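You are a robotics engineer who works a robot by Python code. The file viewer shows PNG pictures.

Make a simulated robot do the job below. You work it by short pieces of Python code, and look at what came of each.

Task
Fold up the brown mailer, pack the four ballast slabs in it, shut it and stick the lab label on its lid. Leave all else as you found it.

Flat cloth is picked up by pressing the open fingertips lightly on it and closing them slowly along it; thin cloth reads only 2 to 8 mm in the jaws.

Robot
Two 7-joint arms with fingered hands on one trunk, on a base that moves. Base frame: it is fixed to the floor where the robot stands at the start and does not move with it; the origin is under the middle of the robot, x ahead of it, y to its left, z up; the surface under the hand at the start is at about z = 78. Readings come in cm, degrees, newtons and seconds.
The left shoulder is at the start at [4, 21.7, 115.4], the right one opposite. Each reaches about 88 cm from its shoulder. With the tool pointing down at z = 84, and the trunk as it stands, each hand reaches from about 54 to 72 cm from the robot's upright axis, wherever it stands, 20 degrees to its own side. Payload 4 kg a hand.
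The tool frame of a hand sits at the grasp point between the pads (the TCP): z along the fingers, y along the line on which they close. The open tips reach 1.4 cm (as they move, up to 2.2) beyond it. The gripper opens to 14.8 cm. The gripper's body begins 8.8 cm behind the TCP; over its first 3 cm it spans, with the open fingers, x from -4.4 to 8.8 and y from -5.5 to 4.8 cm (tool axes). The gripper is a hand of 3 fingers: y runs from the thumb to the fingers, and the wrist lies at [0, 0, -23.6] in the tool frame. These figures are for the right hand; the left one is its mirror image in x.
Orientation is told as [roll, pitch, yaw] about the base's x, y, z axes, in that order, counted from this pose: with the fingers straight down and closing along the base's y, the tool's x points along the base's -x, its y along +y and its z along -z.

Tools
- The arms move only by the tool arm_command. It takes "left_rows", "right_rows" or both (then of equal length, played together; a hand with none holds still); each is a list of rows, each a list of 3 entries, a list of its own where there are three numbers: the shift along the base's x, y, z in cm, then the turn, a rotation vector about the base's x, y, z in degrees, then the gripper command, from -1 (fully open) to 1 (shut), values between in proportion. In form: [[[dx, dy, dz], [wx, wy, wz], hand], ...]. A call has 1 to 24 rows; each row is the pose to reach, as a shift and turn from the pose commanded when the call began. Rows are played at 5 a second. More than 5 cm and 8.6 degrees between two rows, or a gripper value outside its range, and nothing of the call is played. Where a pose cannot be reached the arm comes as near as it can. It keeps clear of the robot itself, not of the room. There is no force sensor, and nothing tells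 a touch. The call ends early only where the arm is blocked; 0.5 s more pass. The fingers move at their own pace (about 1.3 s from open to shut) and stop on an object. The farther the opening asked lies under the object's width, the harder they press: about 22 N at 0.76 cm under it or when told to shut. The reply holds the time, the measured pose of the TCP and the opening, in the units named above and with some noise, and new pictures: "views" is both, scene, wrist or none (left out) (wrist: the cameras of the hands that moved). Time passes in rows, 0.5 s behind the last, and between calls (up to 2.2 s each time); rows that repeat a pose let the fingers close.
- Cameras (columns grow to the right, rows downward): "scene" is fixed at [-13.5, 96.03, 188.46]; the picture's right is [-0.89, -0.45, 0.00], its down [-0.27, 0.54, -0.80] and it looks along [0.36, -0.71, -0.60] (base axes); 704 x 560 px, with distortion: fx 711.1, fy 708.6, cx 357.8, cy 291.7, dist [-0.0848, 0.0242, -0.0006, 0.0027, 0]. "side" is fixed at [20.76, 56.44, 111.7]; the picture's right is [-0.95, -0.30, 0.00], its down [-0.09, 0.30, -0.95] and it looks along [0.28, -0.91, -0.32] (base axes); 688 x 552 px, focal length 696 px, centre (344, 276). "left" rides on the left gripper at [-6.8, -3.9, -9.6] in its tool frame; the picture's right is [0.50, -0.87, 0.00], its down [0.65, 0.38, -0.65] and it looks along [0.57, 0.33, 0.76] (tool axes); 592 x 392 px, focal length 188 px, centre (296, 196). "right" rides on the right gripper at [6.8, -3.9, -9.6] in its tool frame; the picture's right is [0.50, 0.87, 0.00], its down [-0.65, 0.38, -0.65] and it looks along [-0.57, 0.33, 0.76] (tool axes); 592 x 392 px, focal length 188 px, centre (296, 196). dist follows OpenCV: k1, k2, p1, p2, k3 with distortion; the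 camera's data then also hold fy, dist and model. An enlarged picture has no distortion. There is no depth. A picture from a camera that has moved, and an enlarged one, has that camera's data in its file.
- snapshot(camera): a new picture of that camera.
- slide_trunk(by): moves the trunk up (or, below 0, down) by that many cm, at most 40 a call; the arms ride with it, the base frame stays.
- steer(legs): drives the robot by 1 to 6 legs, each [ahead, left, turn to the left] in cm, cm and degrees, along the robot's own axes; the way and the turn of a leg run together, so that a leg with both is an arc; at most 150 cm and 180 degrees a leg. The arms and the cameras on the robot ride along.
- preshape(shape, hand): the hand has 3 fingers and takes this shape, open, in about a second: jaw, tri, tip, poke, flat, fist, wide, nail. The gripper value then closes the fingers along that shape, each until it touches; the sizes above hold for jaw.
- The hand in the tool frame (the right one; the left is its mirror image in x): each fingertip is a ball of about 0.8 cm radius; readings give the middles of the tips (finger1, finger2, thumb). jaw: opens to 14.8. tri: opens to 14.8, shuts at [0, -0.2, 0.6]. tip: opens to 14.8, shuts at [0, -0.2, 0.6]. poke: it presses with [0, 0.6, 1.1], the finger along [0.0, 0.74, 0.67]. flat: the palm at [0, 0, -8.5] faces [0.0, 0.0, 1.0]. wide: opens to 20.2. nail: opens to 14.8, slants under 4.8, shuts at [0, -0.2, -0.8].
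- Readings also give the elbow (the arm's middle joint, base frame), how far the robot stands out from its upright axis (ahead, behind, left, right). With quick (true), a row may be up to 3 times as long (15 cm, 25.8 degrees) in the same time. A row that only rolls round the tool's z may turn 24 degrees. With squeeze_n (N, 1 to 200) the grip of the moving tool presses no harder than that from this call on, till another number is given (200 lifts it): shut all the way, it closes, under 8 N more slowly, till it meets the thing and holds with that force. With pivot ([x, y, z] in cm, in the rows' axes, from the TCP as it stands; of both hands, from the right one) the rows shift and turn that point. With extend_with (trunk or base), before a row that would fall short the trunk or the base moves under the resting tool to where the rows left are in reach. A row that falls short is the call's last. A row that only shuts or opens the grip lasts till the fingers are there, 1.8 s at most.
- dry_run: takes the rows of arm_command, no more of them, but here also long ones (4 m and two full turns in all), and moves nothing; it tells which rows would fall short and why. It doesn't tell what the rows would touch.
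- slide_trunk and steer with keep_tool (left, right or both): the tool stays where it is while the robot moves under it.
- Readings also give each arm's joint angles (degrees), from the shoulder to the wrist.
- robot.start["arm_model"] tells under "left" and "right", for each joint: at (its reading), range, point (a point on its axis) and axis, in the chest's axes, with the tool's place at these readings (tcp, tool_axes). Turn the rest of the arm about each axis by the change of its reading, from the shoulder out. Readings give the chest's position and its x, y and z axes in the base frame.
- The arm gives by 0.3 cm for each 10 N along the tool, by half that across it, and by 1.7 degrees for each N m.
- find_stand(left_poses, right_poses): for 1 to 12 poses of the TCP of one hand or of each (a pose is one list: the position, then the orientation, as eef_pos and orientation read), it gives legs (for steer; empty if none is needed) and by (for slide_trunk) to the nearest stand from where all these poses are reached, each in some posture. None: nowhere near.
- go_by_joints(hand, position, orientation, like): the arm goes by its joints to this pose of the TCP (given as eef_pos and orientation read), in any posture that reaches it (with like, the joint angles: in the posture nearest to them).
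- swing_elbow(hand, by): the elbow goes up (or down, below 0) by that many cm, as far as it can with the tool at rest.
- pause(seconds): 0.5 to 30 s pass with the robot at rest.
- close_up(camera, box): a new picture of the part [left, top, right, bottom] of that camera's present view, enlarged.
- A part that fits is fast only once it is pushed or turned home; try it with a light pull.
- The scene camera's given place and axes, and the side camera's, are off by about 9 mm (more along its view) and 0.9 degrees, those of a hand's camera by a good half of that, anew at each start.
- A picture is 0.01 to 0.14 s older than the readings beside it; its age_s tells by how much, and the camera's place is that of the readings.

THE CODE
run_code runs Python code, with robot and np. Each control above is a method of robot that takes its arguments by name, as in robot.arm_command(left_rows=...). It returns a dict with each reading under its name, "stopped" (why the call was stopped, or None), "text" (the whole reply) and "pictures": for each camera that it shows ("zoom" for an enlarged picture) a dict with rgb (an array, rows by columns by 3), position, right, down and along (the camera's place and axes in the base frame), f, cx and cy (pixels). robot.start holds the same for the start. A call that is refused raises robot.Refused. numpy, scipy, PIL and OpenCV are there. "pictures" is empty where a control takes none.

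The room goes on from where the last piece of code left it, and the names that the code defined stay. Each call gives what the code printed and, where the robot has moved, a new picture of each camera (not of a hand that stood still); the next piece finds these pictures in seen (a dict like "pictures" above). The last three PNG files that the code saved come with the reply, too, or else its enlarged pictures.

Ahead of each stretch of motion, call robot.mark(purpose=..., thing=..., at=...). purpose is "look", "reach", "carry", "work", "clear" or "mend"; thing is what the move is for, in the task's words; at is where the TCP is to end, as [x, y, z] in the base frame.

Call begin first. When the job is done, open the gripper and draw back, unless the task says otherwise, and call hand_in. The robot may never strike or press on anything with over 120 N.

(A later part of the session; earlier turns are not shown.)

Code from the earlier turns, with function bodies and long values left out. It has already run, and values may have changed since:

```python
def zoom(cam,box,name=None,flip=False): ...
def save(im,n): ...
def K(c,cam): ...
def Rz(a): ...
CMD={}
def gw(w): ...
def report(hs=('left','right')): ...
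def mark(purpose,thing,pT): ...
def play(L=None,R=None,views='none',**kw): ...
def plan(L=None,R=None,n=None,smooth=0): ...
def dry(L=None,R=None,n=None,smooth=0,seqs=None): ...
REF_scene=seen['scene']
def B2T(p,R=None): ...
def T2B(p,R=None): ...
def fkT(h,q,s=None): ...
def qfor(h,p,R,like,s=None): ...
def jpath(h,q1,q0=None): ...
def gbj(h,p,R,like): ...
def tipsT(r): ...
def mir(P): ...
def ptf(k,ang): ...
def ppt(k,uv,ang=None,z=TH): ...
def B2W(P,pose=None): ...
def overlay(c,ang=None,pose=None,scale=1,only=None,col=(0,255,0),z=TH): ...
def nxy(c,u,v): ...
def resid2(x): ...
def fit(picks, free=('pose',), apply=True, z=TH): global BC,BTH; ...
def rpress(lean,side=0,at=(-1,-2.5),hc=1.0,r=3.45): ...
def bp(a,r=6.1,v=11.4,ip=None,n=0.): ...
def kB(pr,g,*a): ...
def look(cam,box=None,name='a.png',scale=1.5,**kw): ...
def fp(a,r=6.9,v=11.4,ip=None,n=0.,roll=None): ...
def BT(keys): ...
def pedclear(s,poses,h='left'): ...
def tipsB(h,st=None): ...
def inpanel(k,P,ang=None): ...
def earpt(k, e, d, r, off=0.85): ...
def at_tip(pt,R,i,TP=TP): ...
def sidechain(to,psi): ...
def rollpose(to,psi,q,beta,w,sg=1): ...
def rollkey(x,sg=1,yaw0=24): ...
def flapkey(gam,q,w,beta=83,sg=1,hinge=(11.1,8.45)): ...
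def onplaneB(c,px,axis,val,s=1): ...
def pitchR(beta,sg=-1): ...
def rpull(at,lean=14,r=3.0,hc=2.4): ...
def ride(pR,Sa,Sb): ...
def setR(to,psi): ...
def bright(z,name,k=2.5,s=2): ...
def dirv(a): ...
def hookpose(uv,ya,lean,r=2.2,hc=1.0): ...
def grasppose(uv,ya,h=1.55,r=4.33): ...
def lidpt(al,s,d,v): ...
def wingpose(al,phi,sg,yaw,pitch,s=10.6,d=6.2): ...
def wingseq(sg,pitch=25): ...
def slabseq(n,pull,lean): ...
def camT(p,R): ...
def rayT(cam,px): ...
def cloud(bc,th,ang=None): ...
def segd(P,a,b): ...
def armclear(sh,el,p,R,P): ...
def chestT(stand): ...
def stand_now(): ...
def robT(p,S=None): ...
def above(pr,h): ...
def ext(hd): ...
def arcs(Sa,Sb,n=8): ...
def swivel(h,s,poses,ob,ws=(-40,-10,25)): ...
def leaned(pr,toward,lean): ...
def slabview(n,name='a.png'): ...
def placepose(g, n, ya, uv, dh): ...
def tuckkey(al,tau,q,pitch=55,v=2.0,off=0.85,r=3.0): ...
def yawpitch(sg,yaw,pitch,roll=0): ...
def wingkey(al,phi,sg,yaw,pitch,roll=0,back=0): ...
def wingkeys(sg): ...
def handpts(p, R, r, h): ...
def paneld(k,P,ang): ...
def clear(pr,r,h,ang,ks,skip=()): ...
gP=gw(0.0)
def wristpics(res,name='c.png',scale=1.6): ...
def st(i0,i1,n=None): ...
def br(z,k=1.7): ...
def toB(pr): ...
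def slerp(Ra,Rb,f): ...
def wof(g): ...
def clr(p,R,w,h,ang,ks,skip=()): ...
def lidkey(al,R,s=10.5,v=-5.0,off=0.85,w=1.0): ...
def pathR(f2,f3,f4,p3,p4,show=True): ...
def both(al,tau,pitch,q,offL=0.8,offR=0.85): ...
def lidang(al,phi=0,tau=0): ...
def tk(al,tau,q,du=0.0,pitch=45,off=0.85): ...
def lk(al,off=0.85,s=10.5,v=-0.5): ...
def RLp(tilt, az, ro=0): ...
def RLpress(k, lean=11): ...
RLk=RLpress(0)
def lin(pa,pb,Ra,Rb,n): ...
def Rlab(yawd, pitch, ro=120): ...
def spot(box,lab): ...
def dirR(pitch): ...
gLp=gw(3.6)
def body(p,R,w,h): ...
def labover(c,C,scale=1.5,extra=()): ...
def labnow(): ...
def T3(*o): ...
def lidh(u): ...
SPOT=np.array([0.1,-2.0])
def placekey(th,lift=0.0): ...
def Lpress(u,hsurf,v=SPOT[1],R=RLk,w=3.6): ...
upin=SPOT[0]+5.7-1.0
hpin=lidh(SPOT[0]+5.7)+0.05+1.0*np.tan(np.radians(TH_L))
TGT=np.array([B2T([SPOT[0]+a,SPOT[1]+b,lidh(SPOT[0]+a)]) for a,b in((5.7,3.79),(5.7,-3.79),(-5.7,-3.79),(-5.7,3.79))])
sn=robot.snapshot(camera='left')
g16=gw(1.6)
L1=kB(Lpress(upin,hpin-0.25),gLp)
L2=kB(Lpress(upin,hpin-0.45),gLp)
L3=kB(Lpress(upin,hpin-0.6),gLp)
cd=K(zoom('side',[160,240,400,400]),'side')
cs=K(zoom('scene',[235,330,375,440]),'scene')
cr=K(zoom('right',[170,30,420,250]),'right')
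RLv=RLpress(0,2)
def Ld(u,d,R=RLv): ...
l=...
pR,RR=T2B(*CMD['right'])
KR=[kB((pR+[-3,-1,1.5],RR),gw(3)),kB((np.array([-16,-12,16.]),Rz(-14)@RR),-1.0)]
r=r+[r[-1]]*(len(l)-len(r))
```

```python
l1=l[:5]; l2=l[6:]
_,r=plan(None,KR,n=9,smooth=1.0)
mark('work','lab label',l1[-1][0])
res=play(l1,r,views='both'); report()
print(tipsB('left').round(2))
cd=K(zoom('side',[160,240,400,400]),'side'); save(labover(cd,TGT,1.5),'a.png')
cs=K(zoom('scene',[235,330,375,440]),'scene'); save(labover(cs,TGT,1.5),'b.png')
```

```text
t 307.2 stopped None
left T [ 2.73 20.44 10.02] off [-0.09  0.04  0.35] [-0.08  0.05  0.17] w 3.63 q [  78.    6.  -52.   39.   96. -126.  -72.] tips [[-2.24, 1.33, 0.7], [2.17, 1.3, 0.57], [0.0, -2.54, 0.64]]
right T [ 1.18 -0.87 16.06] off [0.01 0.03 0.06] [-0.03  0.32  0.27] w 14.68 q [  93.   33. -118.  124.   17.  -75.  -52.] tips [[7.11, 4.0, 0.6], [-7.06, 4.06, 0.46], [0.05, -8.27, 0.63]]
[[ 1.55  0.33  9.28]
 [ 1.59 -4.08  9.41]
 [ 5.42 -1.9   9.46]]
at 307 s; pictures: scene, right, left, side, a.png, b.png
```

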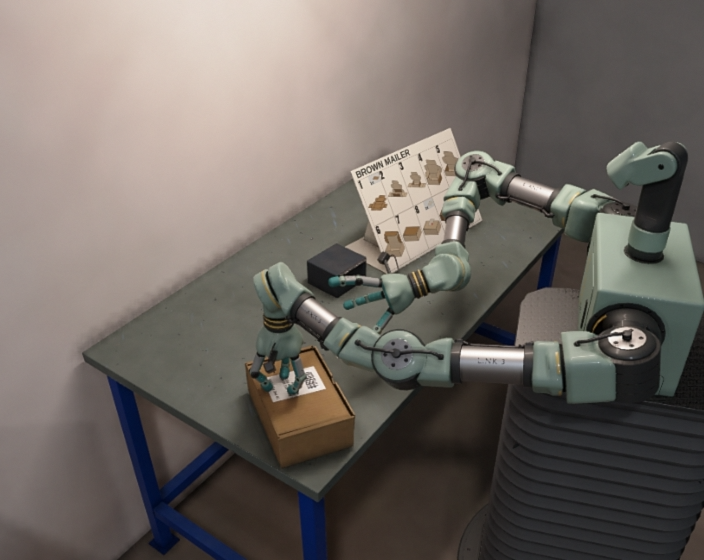

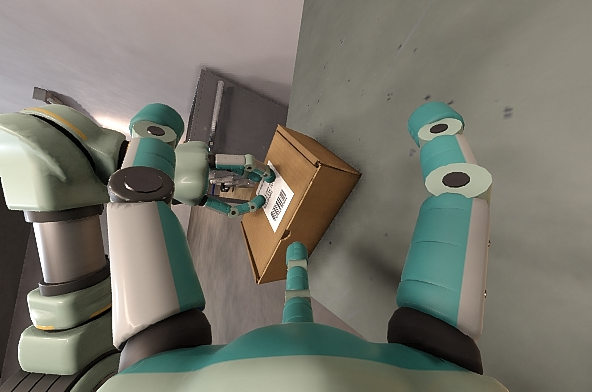

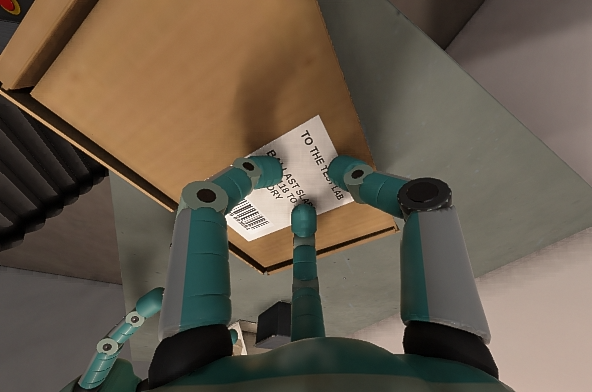

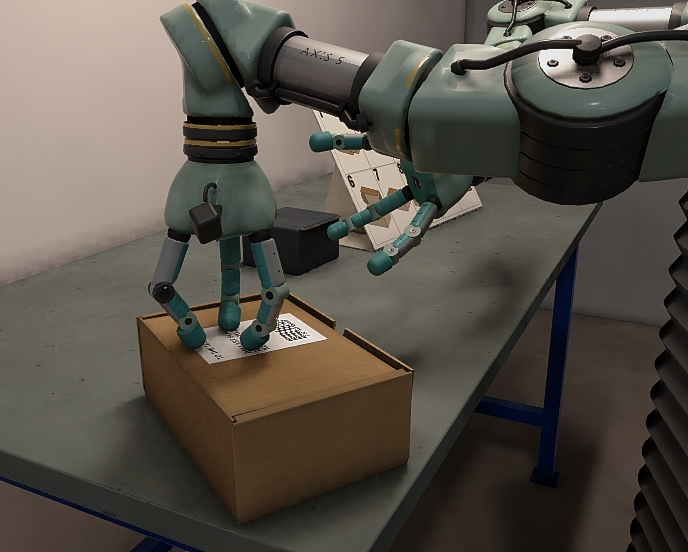

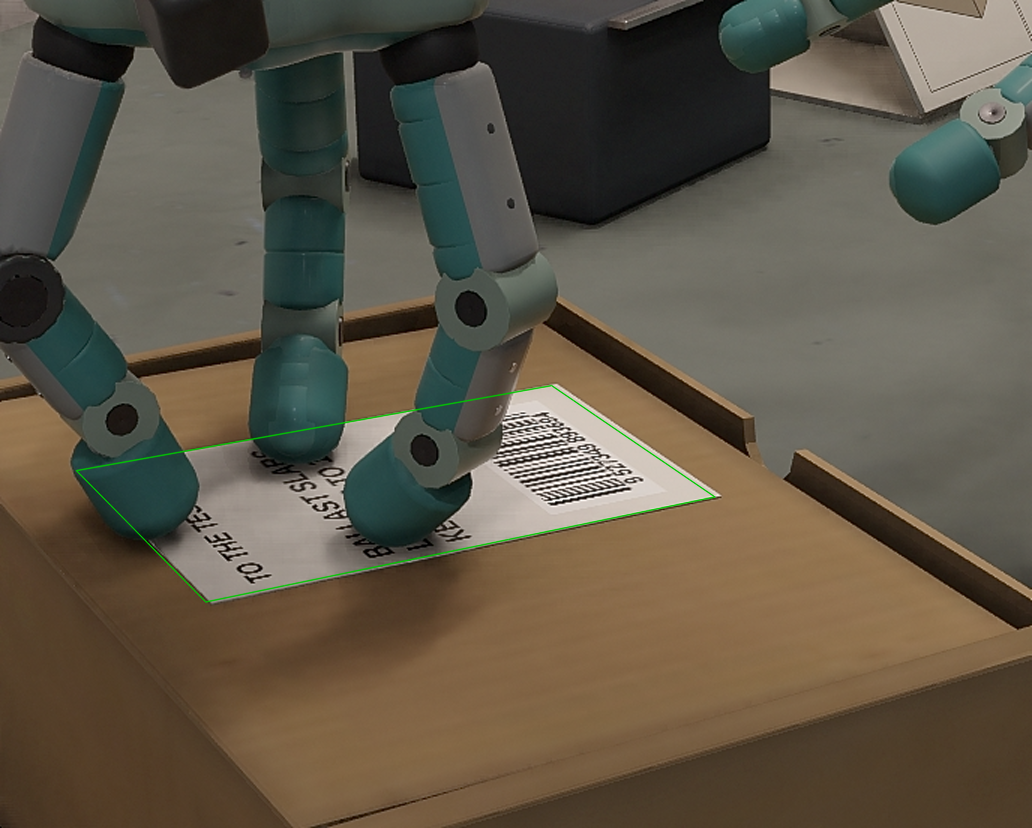

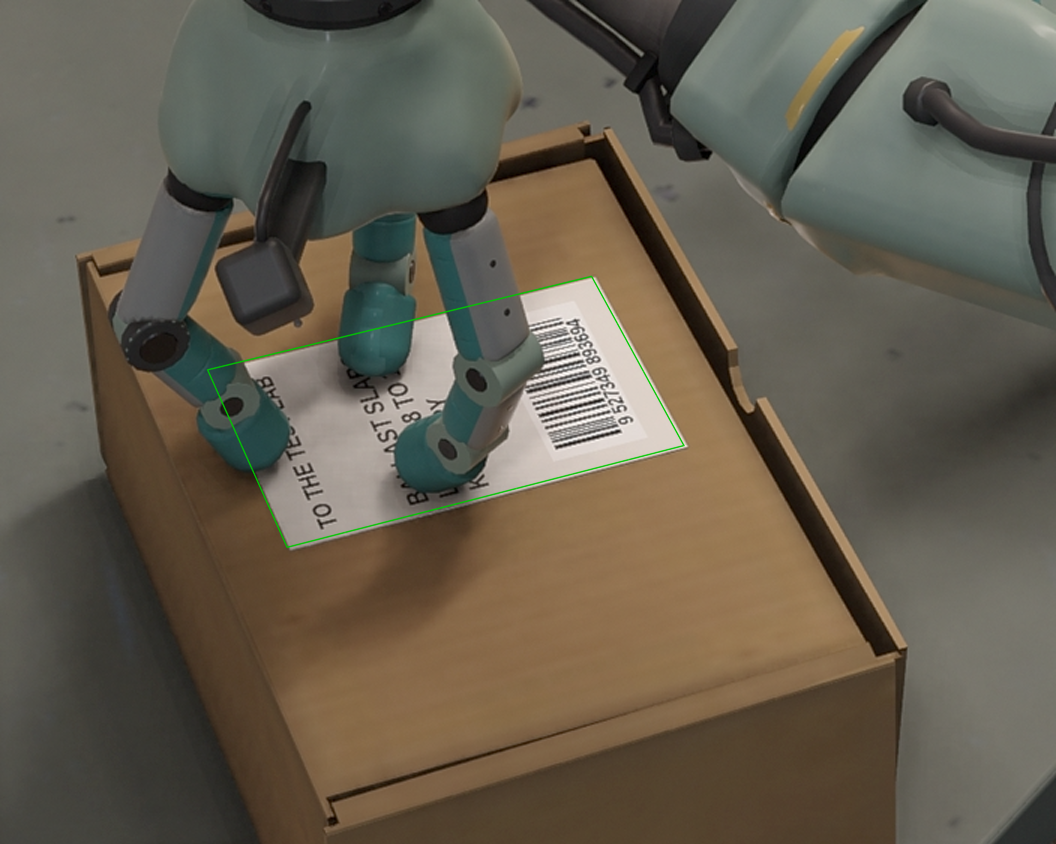

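```python
l2=[]
for u0,u1 in ((1.6,-1.5),(-1.5,-4.5)):
    l2+=[Ld(u0,1.1),Ld((u0+u1)/2,1.6),Ld(u1,1.1),Ld(u1,-0.45),Ld(u1,-0.45),Ld(u1,-0.45),Ld(u1,-0.45)]
l2=l2[:-1]
mark('work','lab label',l2[-1][0])
res=play(l2,None,views='both'); report(('left',))
print(tipsB('left').round(2))
cd=K(zoom('side',[160,240,420,400]),'side'); save(labover(cd,TGT,1.5),'a.png')
cs=K(zoom('scene',[235,330,375,440]),'scene'); save(labover(cs,TGT,1.5),'b.png')
```

```text
t 310.4 stopped None
left T [-0.72 15.22  9.89] off [-0.28 -0.03  0.59] [ 0.17 -0.11  0.27] w 3.68 q [  73.   11.  -56.   62.  109. -137.  -49.] tips [[-2.28, 1.16, 0.62], [2.17, 1.3, 0.57], [0.0, -2.54, 0.64]]
[[-4.54  0.49  9.23]
 [-4.66 -3.96  9.27]
 [-0.83 -1.77  9.35]]
at 310 s; pictures: scene, left, side, a.png, b.png
```

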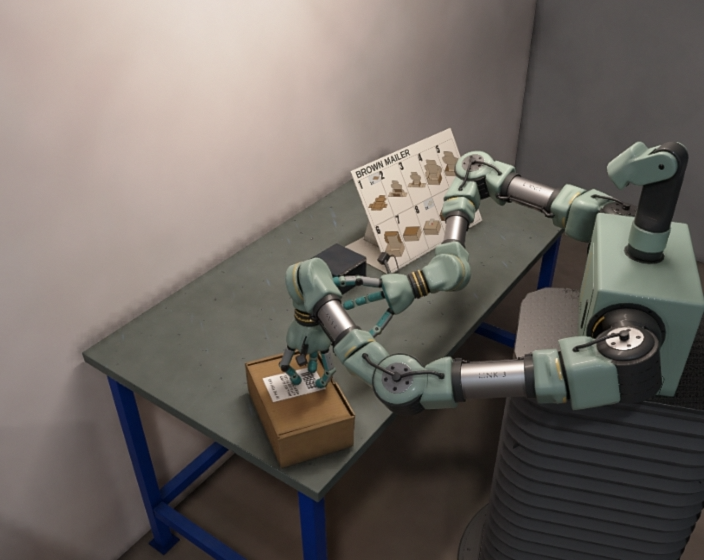

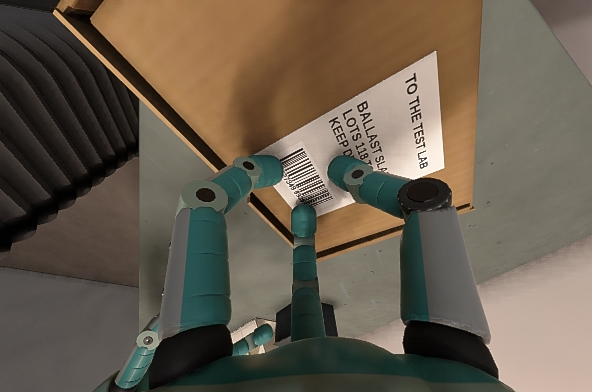

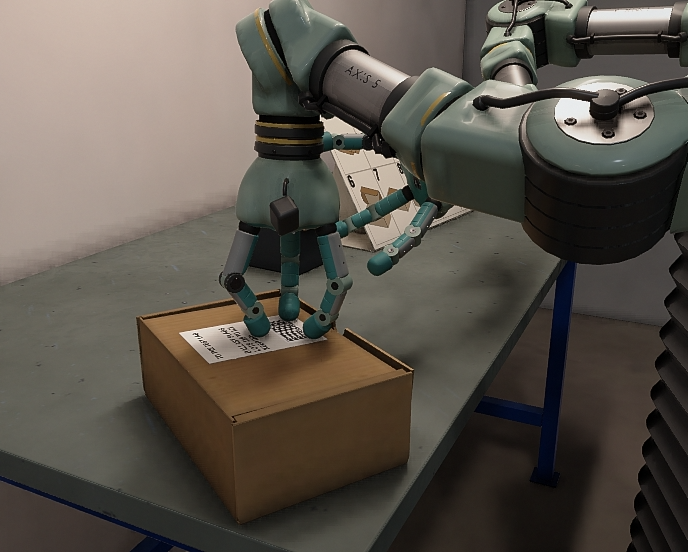

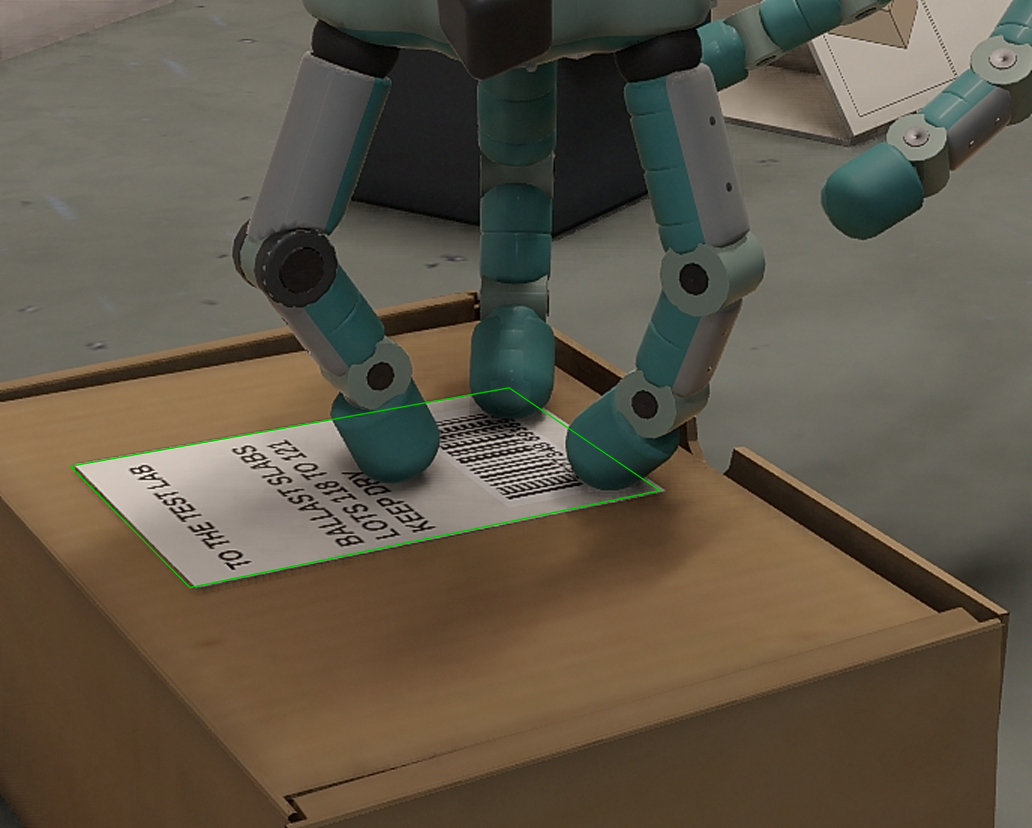

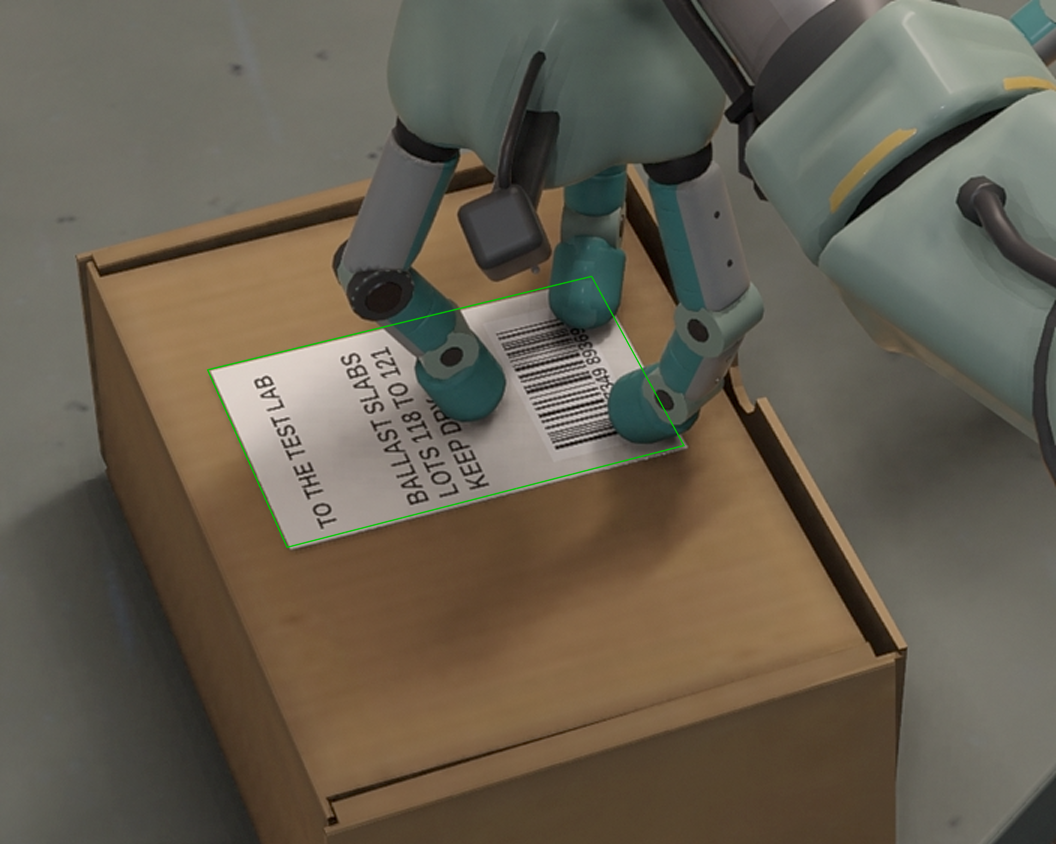

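```python
def Ld2(u,d,dv): return kB(Lpress(u,lidh(u)+d,v=SPOT[1]+dv,R=RLv),gLp)
l=[Ld2(-4.5,-0.05,0),Ld2(-4.5,-0.05,-0.6),Ld2(-4.5,-0.05,-1.2)]
mark('work','lab label',l[-1][0])
res=play(l,None,views='both'); report(('left',))
print(tipsB('left').round(2))
cd=K(zoom('side',[120,260,430,450]),'side'); save(labover(cd,TGT,1.5),'a.png')
cs=K(zoom('scene',[235,330,375,440]),'scene'); save(labover(cs,TGT,1.5),'b.png')
```

```text
t 311.6 stopped None
left T [ 0.26 14.69  9.84] off [-0.31  0.08  0.14] [0.05 0.08 0.37] w 3.6 q [  74.    9.  -56.   58.  108. -136.  -51.] tips [[-2.27, 1.31, 0.61], [2.41, 1.28, 0.62], [0.0, -2.54, 0.64]]
[[-4.62 -0.64  9.19]
 [-4.56 -5.32  9.17]
 [-0.76 -2.88  9.29]]
at 312 s; pictures: scene, left, side, a.png, b.png
```

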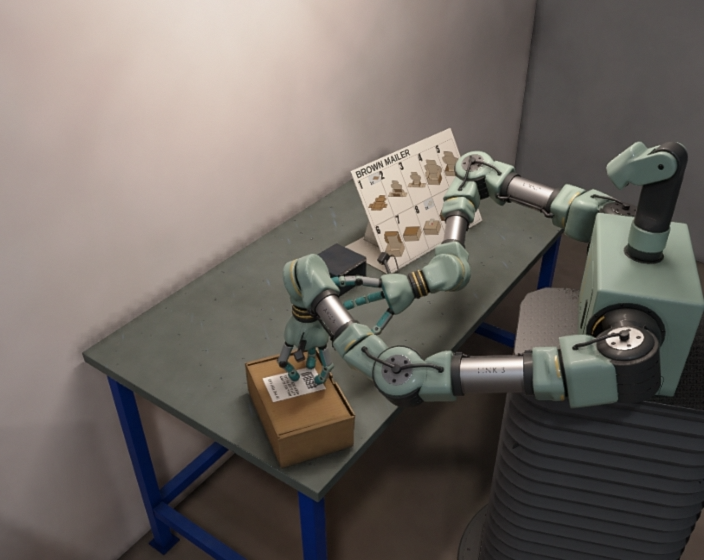

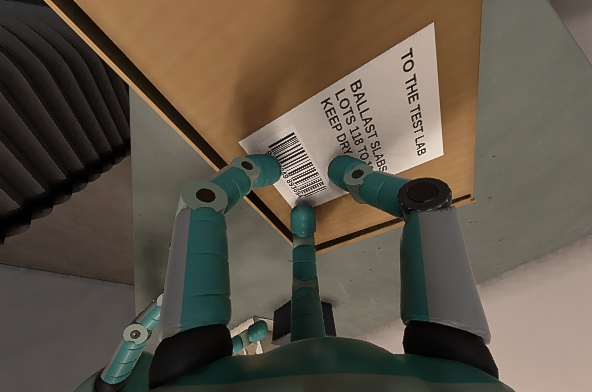

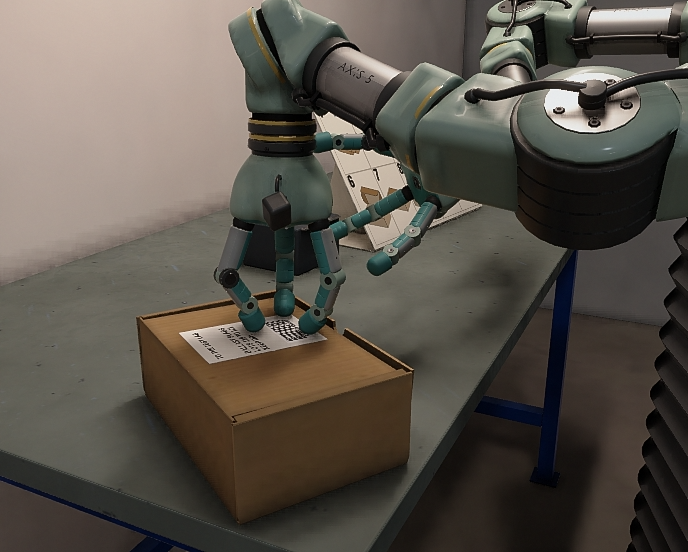

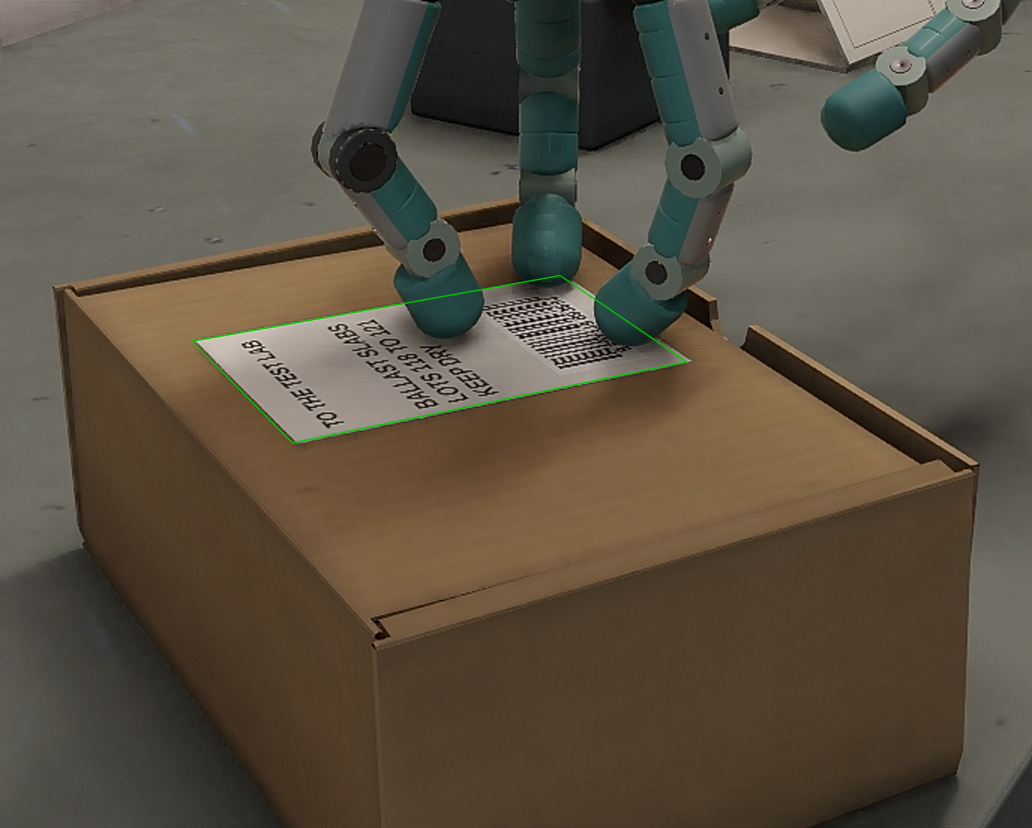

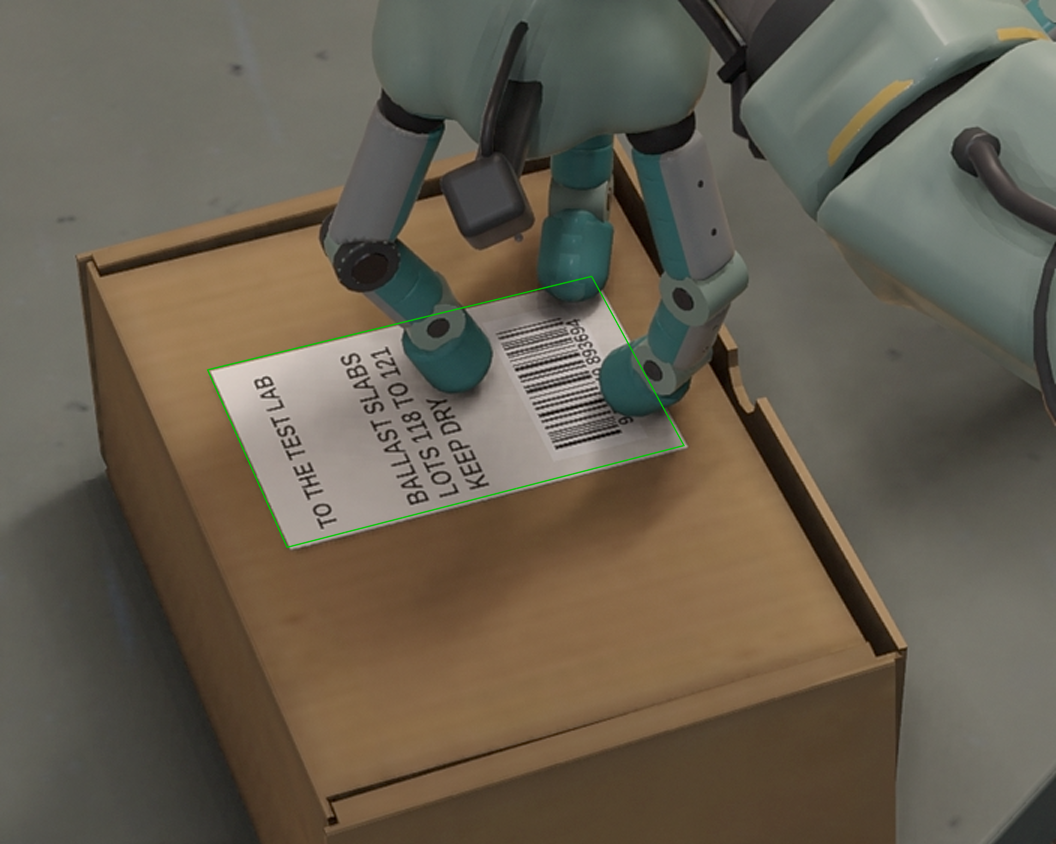

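```python
pl0,Rl0=CMD['left']
KL=[(pl0+[0,0,4],Rl0,gLp),(np.array([-8,20,21.]),Rl0,gw(9)),(np.array([-15,24,24.]),Rl0,-1.0)]
l,_=plan(KL,None,smooth=1.0,n=9); dry(seqs=(l,None))
mark('clear','brown mailer',l[-1][0])
res=play(l,None,views='both'); report()
cd=K(zoom('side',[120,270,430,530]),'side'); save(labover(cd,TGT,1.4),'a.png')
cs=K(zoom('scene',[225,330,375,480]),'scene'); save(labover(cs,TGT,1.4),'b.png')
now=robot.snapshot(camera='scene')['pictures']['scene']['rgb']
save(np.hstack([REF_scene['rgb'][100:520,60:600],now[100:520,60:600]]),'c.png')
```

```text
9 rows; every row is in reach
left fingertips at the last pose, as now bent (base frame): [[28.3, 11.5, 101.4], [31.8, 8.4, 101.4], [32.6, 12.9, 101.5]]
t 314.6 stopped None
left T [-15.17  24.    24.08] off [-0.17  0.    0.08] [ 0.   -0.    0.37] w 14.7 q [  96.   41.  -76.   96.  146. -138.  -34.] tips [[-7.18, 4.07, 0.58], [7.11, 4.19, 0.61], [-0.01, -8.15, 0.61]]
right T [ 1.13 -0.78 15.95] off [-0.03  0.11 -0.05] [-0.1   0.25  0.27] w 14.74 q [  92.   33. -118.  124.   17.  -75.  -52.] tips [[7.11, 4.0, 0.6], [-7.06, 4.06, 0.46], [0.05, -8.27, 0.63]]
at 315 s; pictures: scene, left, side, a.png, b.png, c.png
```

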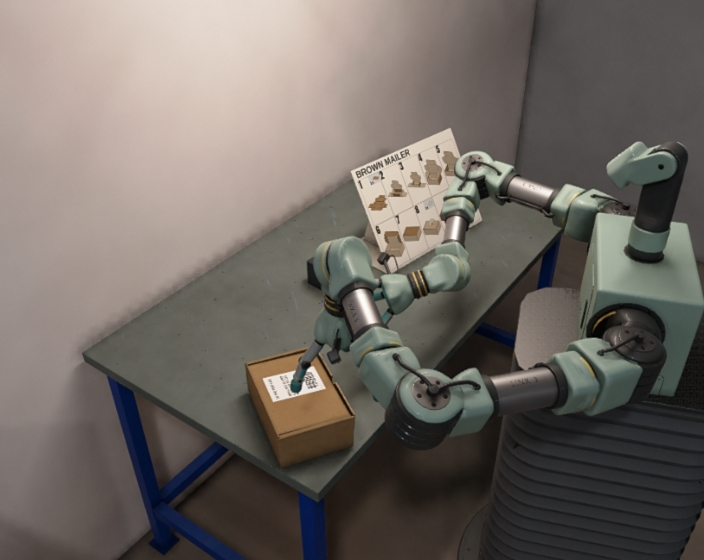

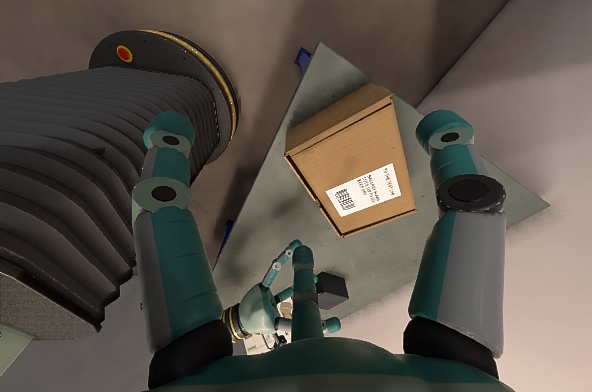

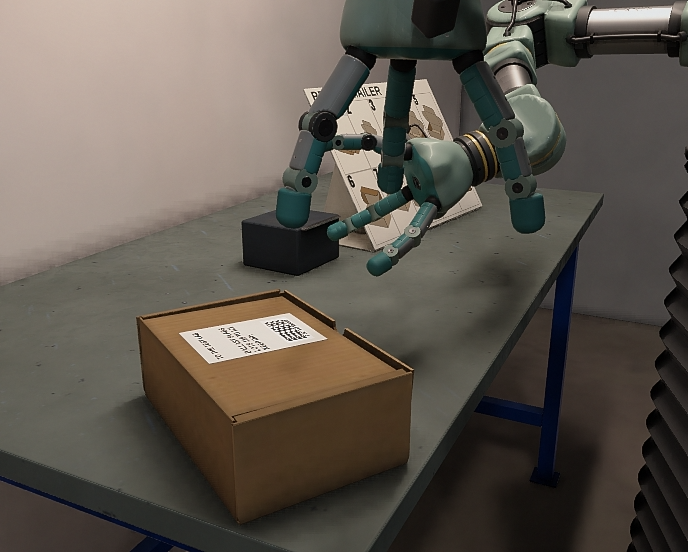

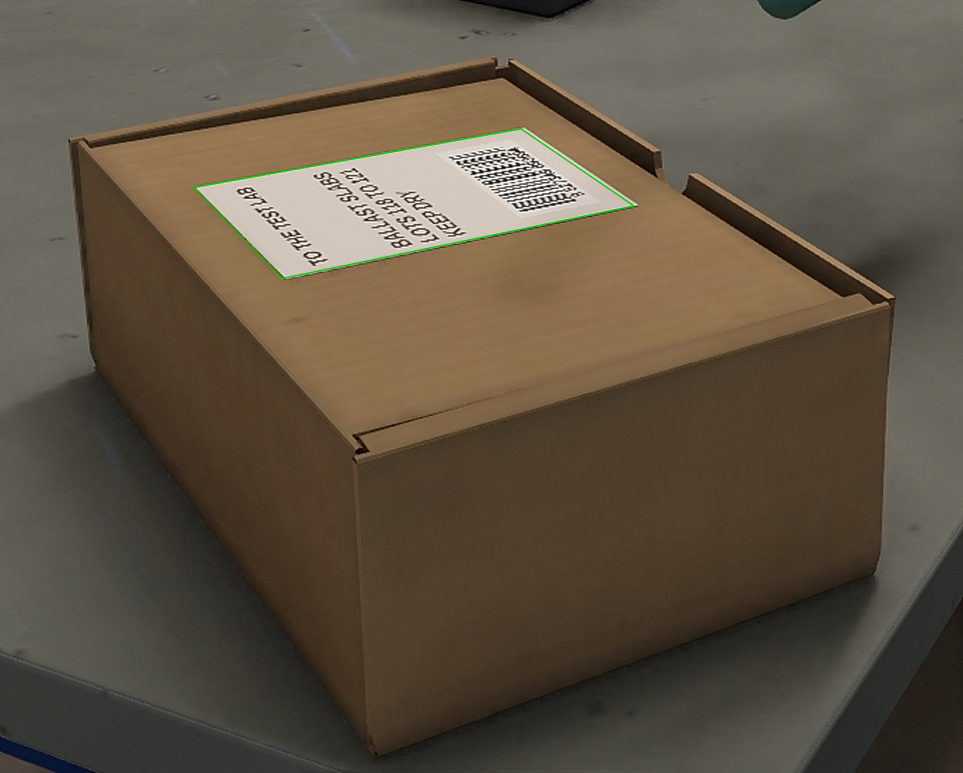

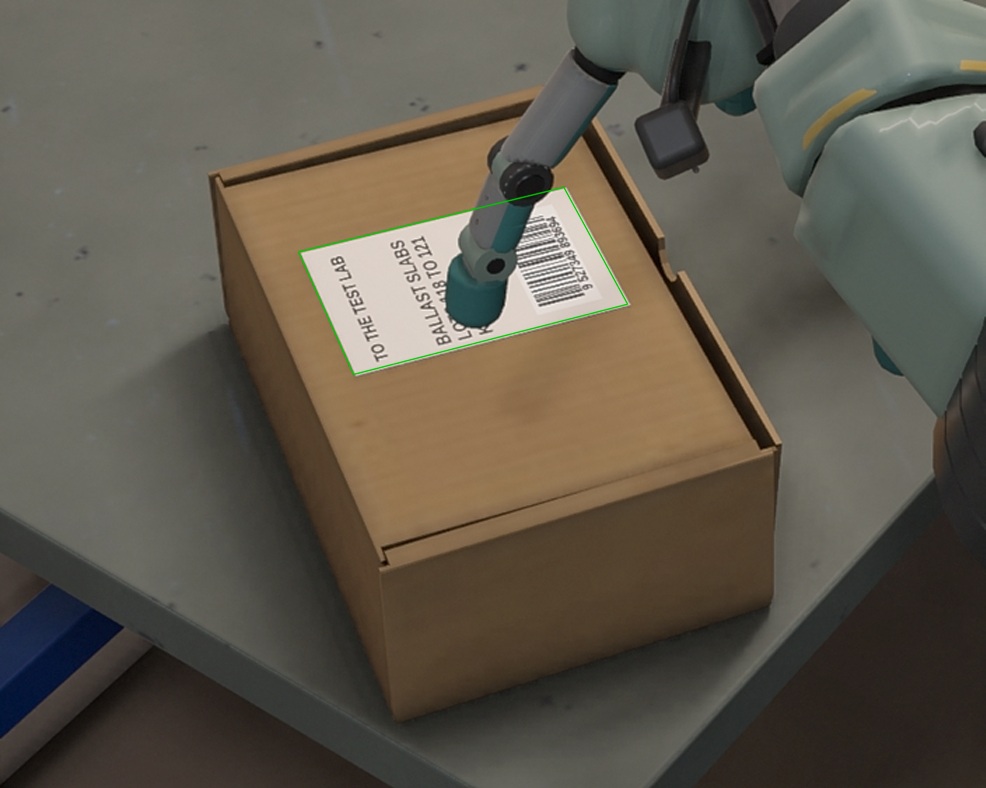

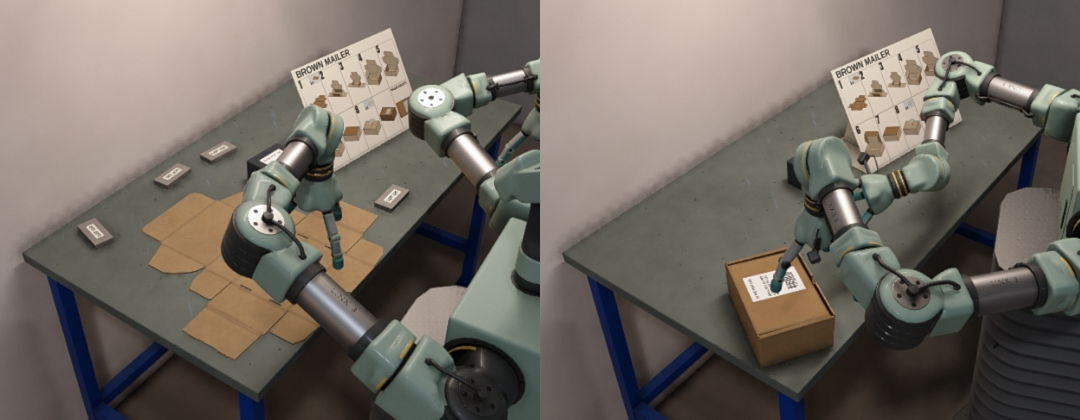

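Request:
hand_in()

```text
Handed in.
```

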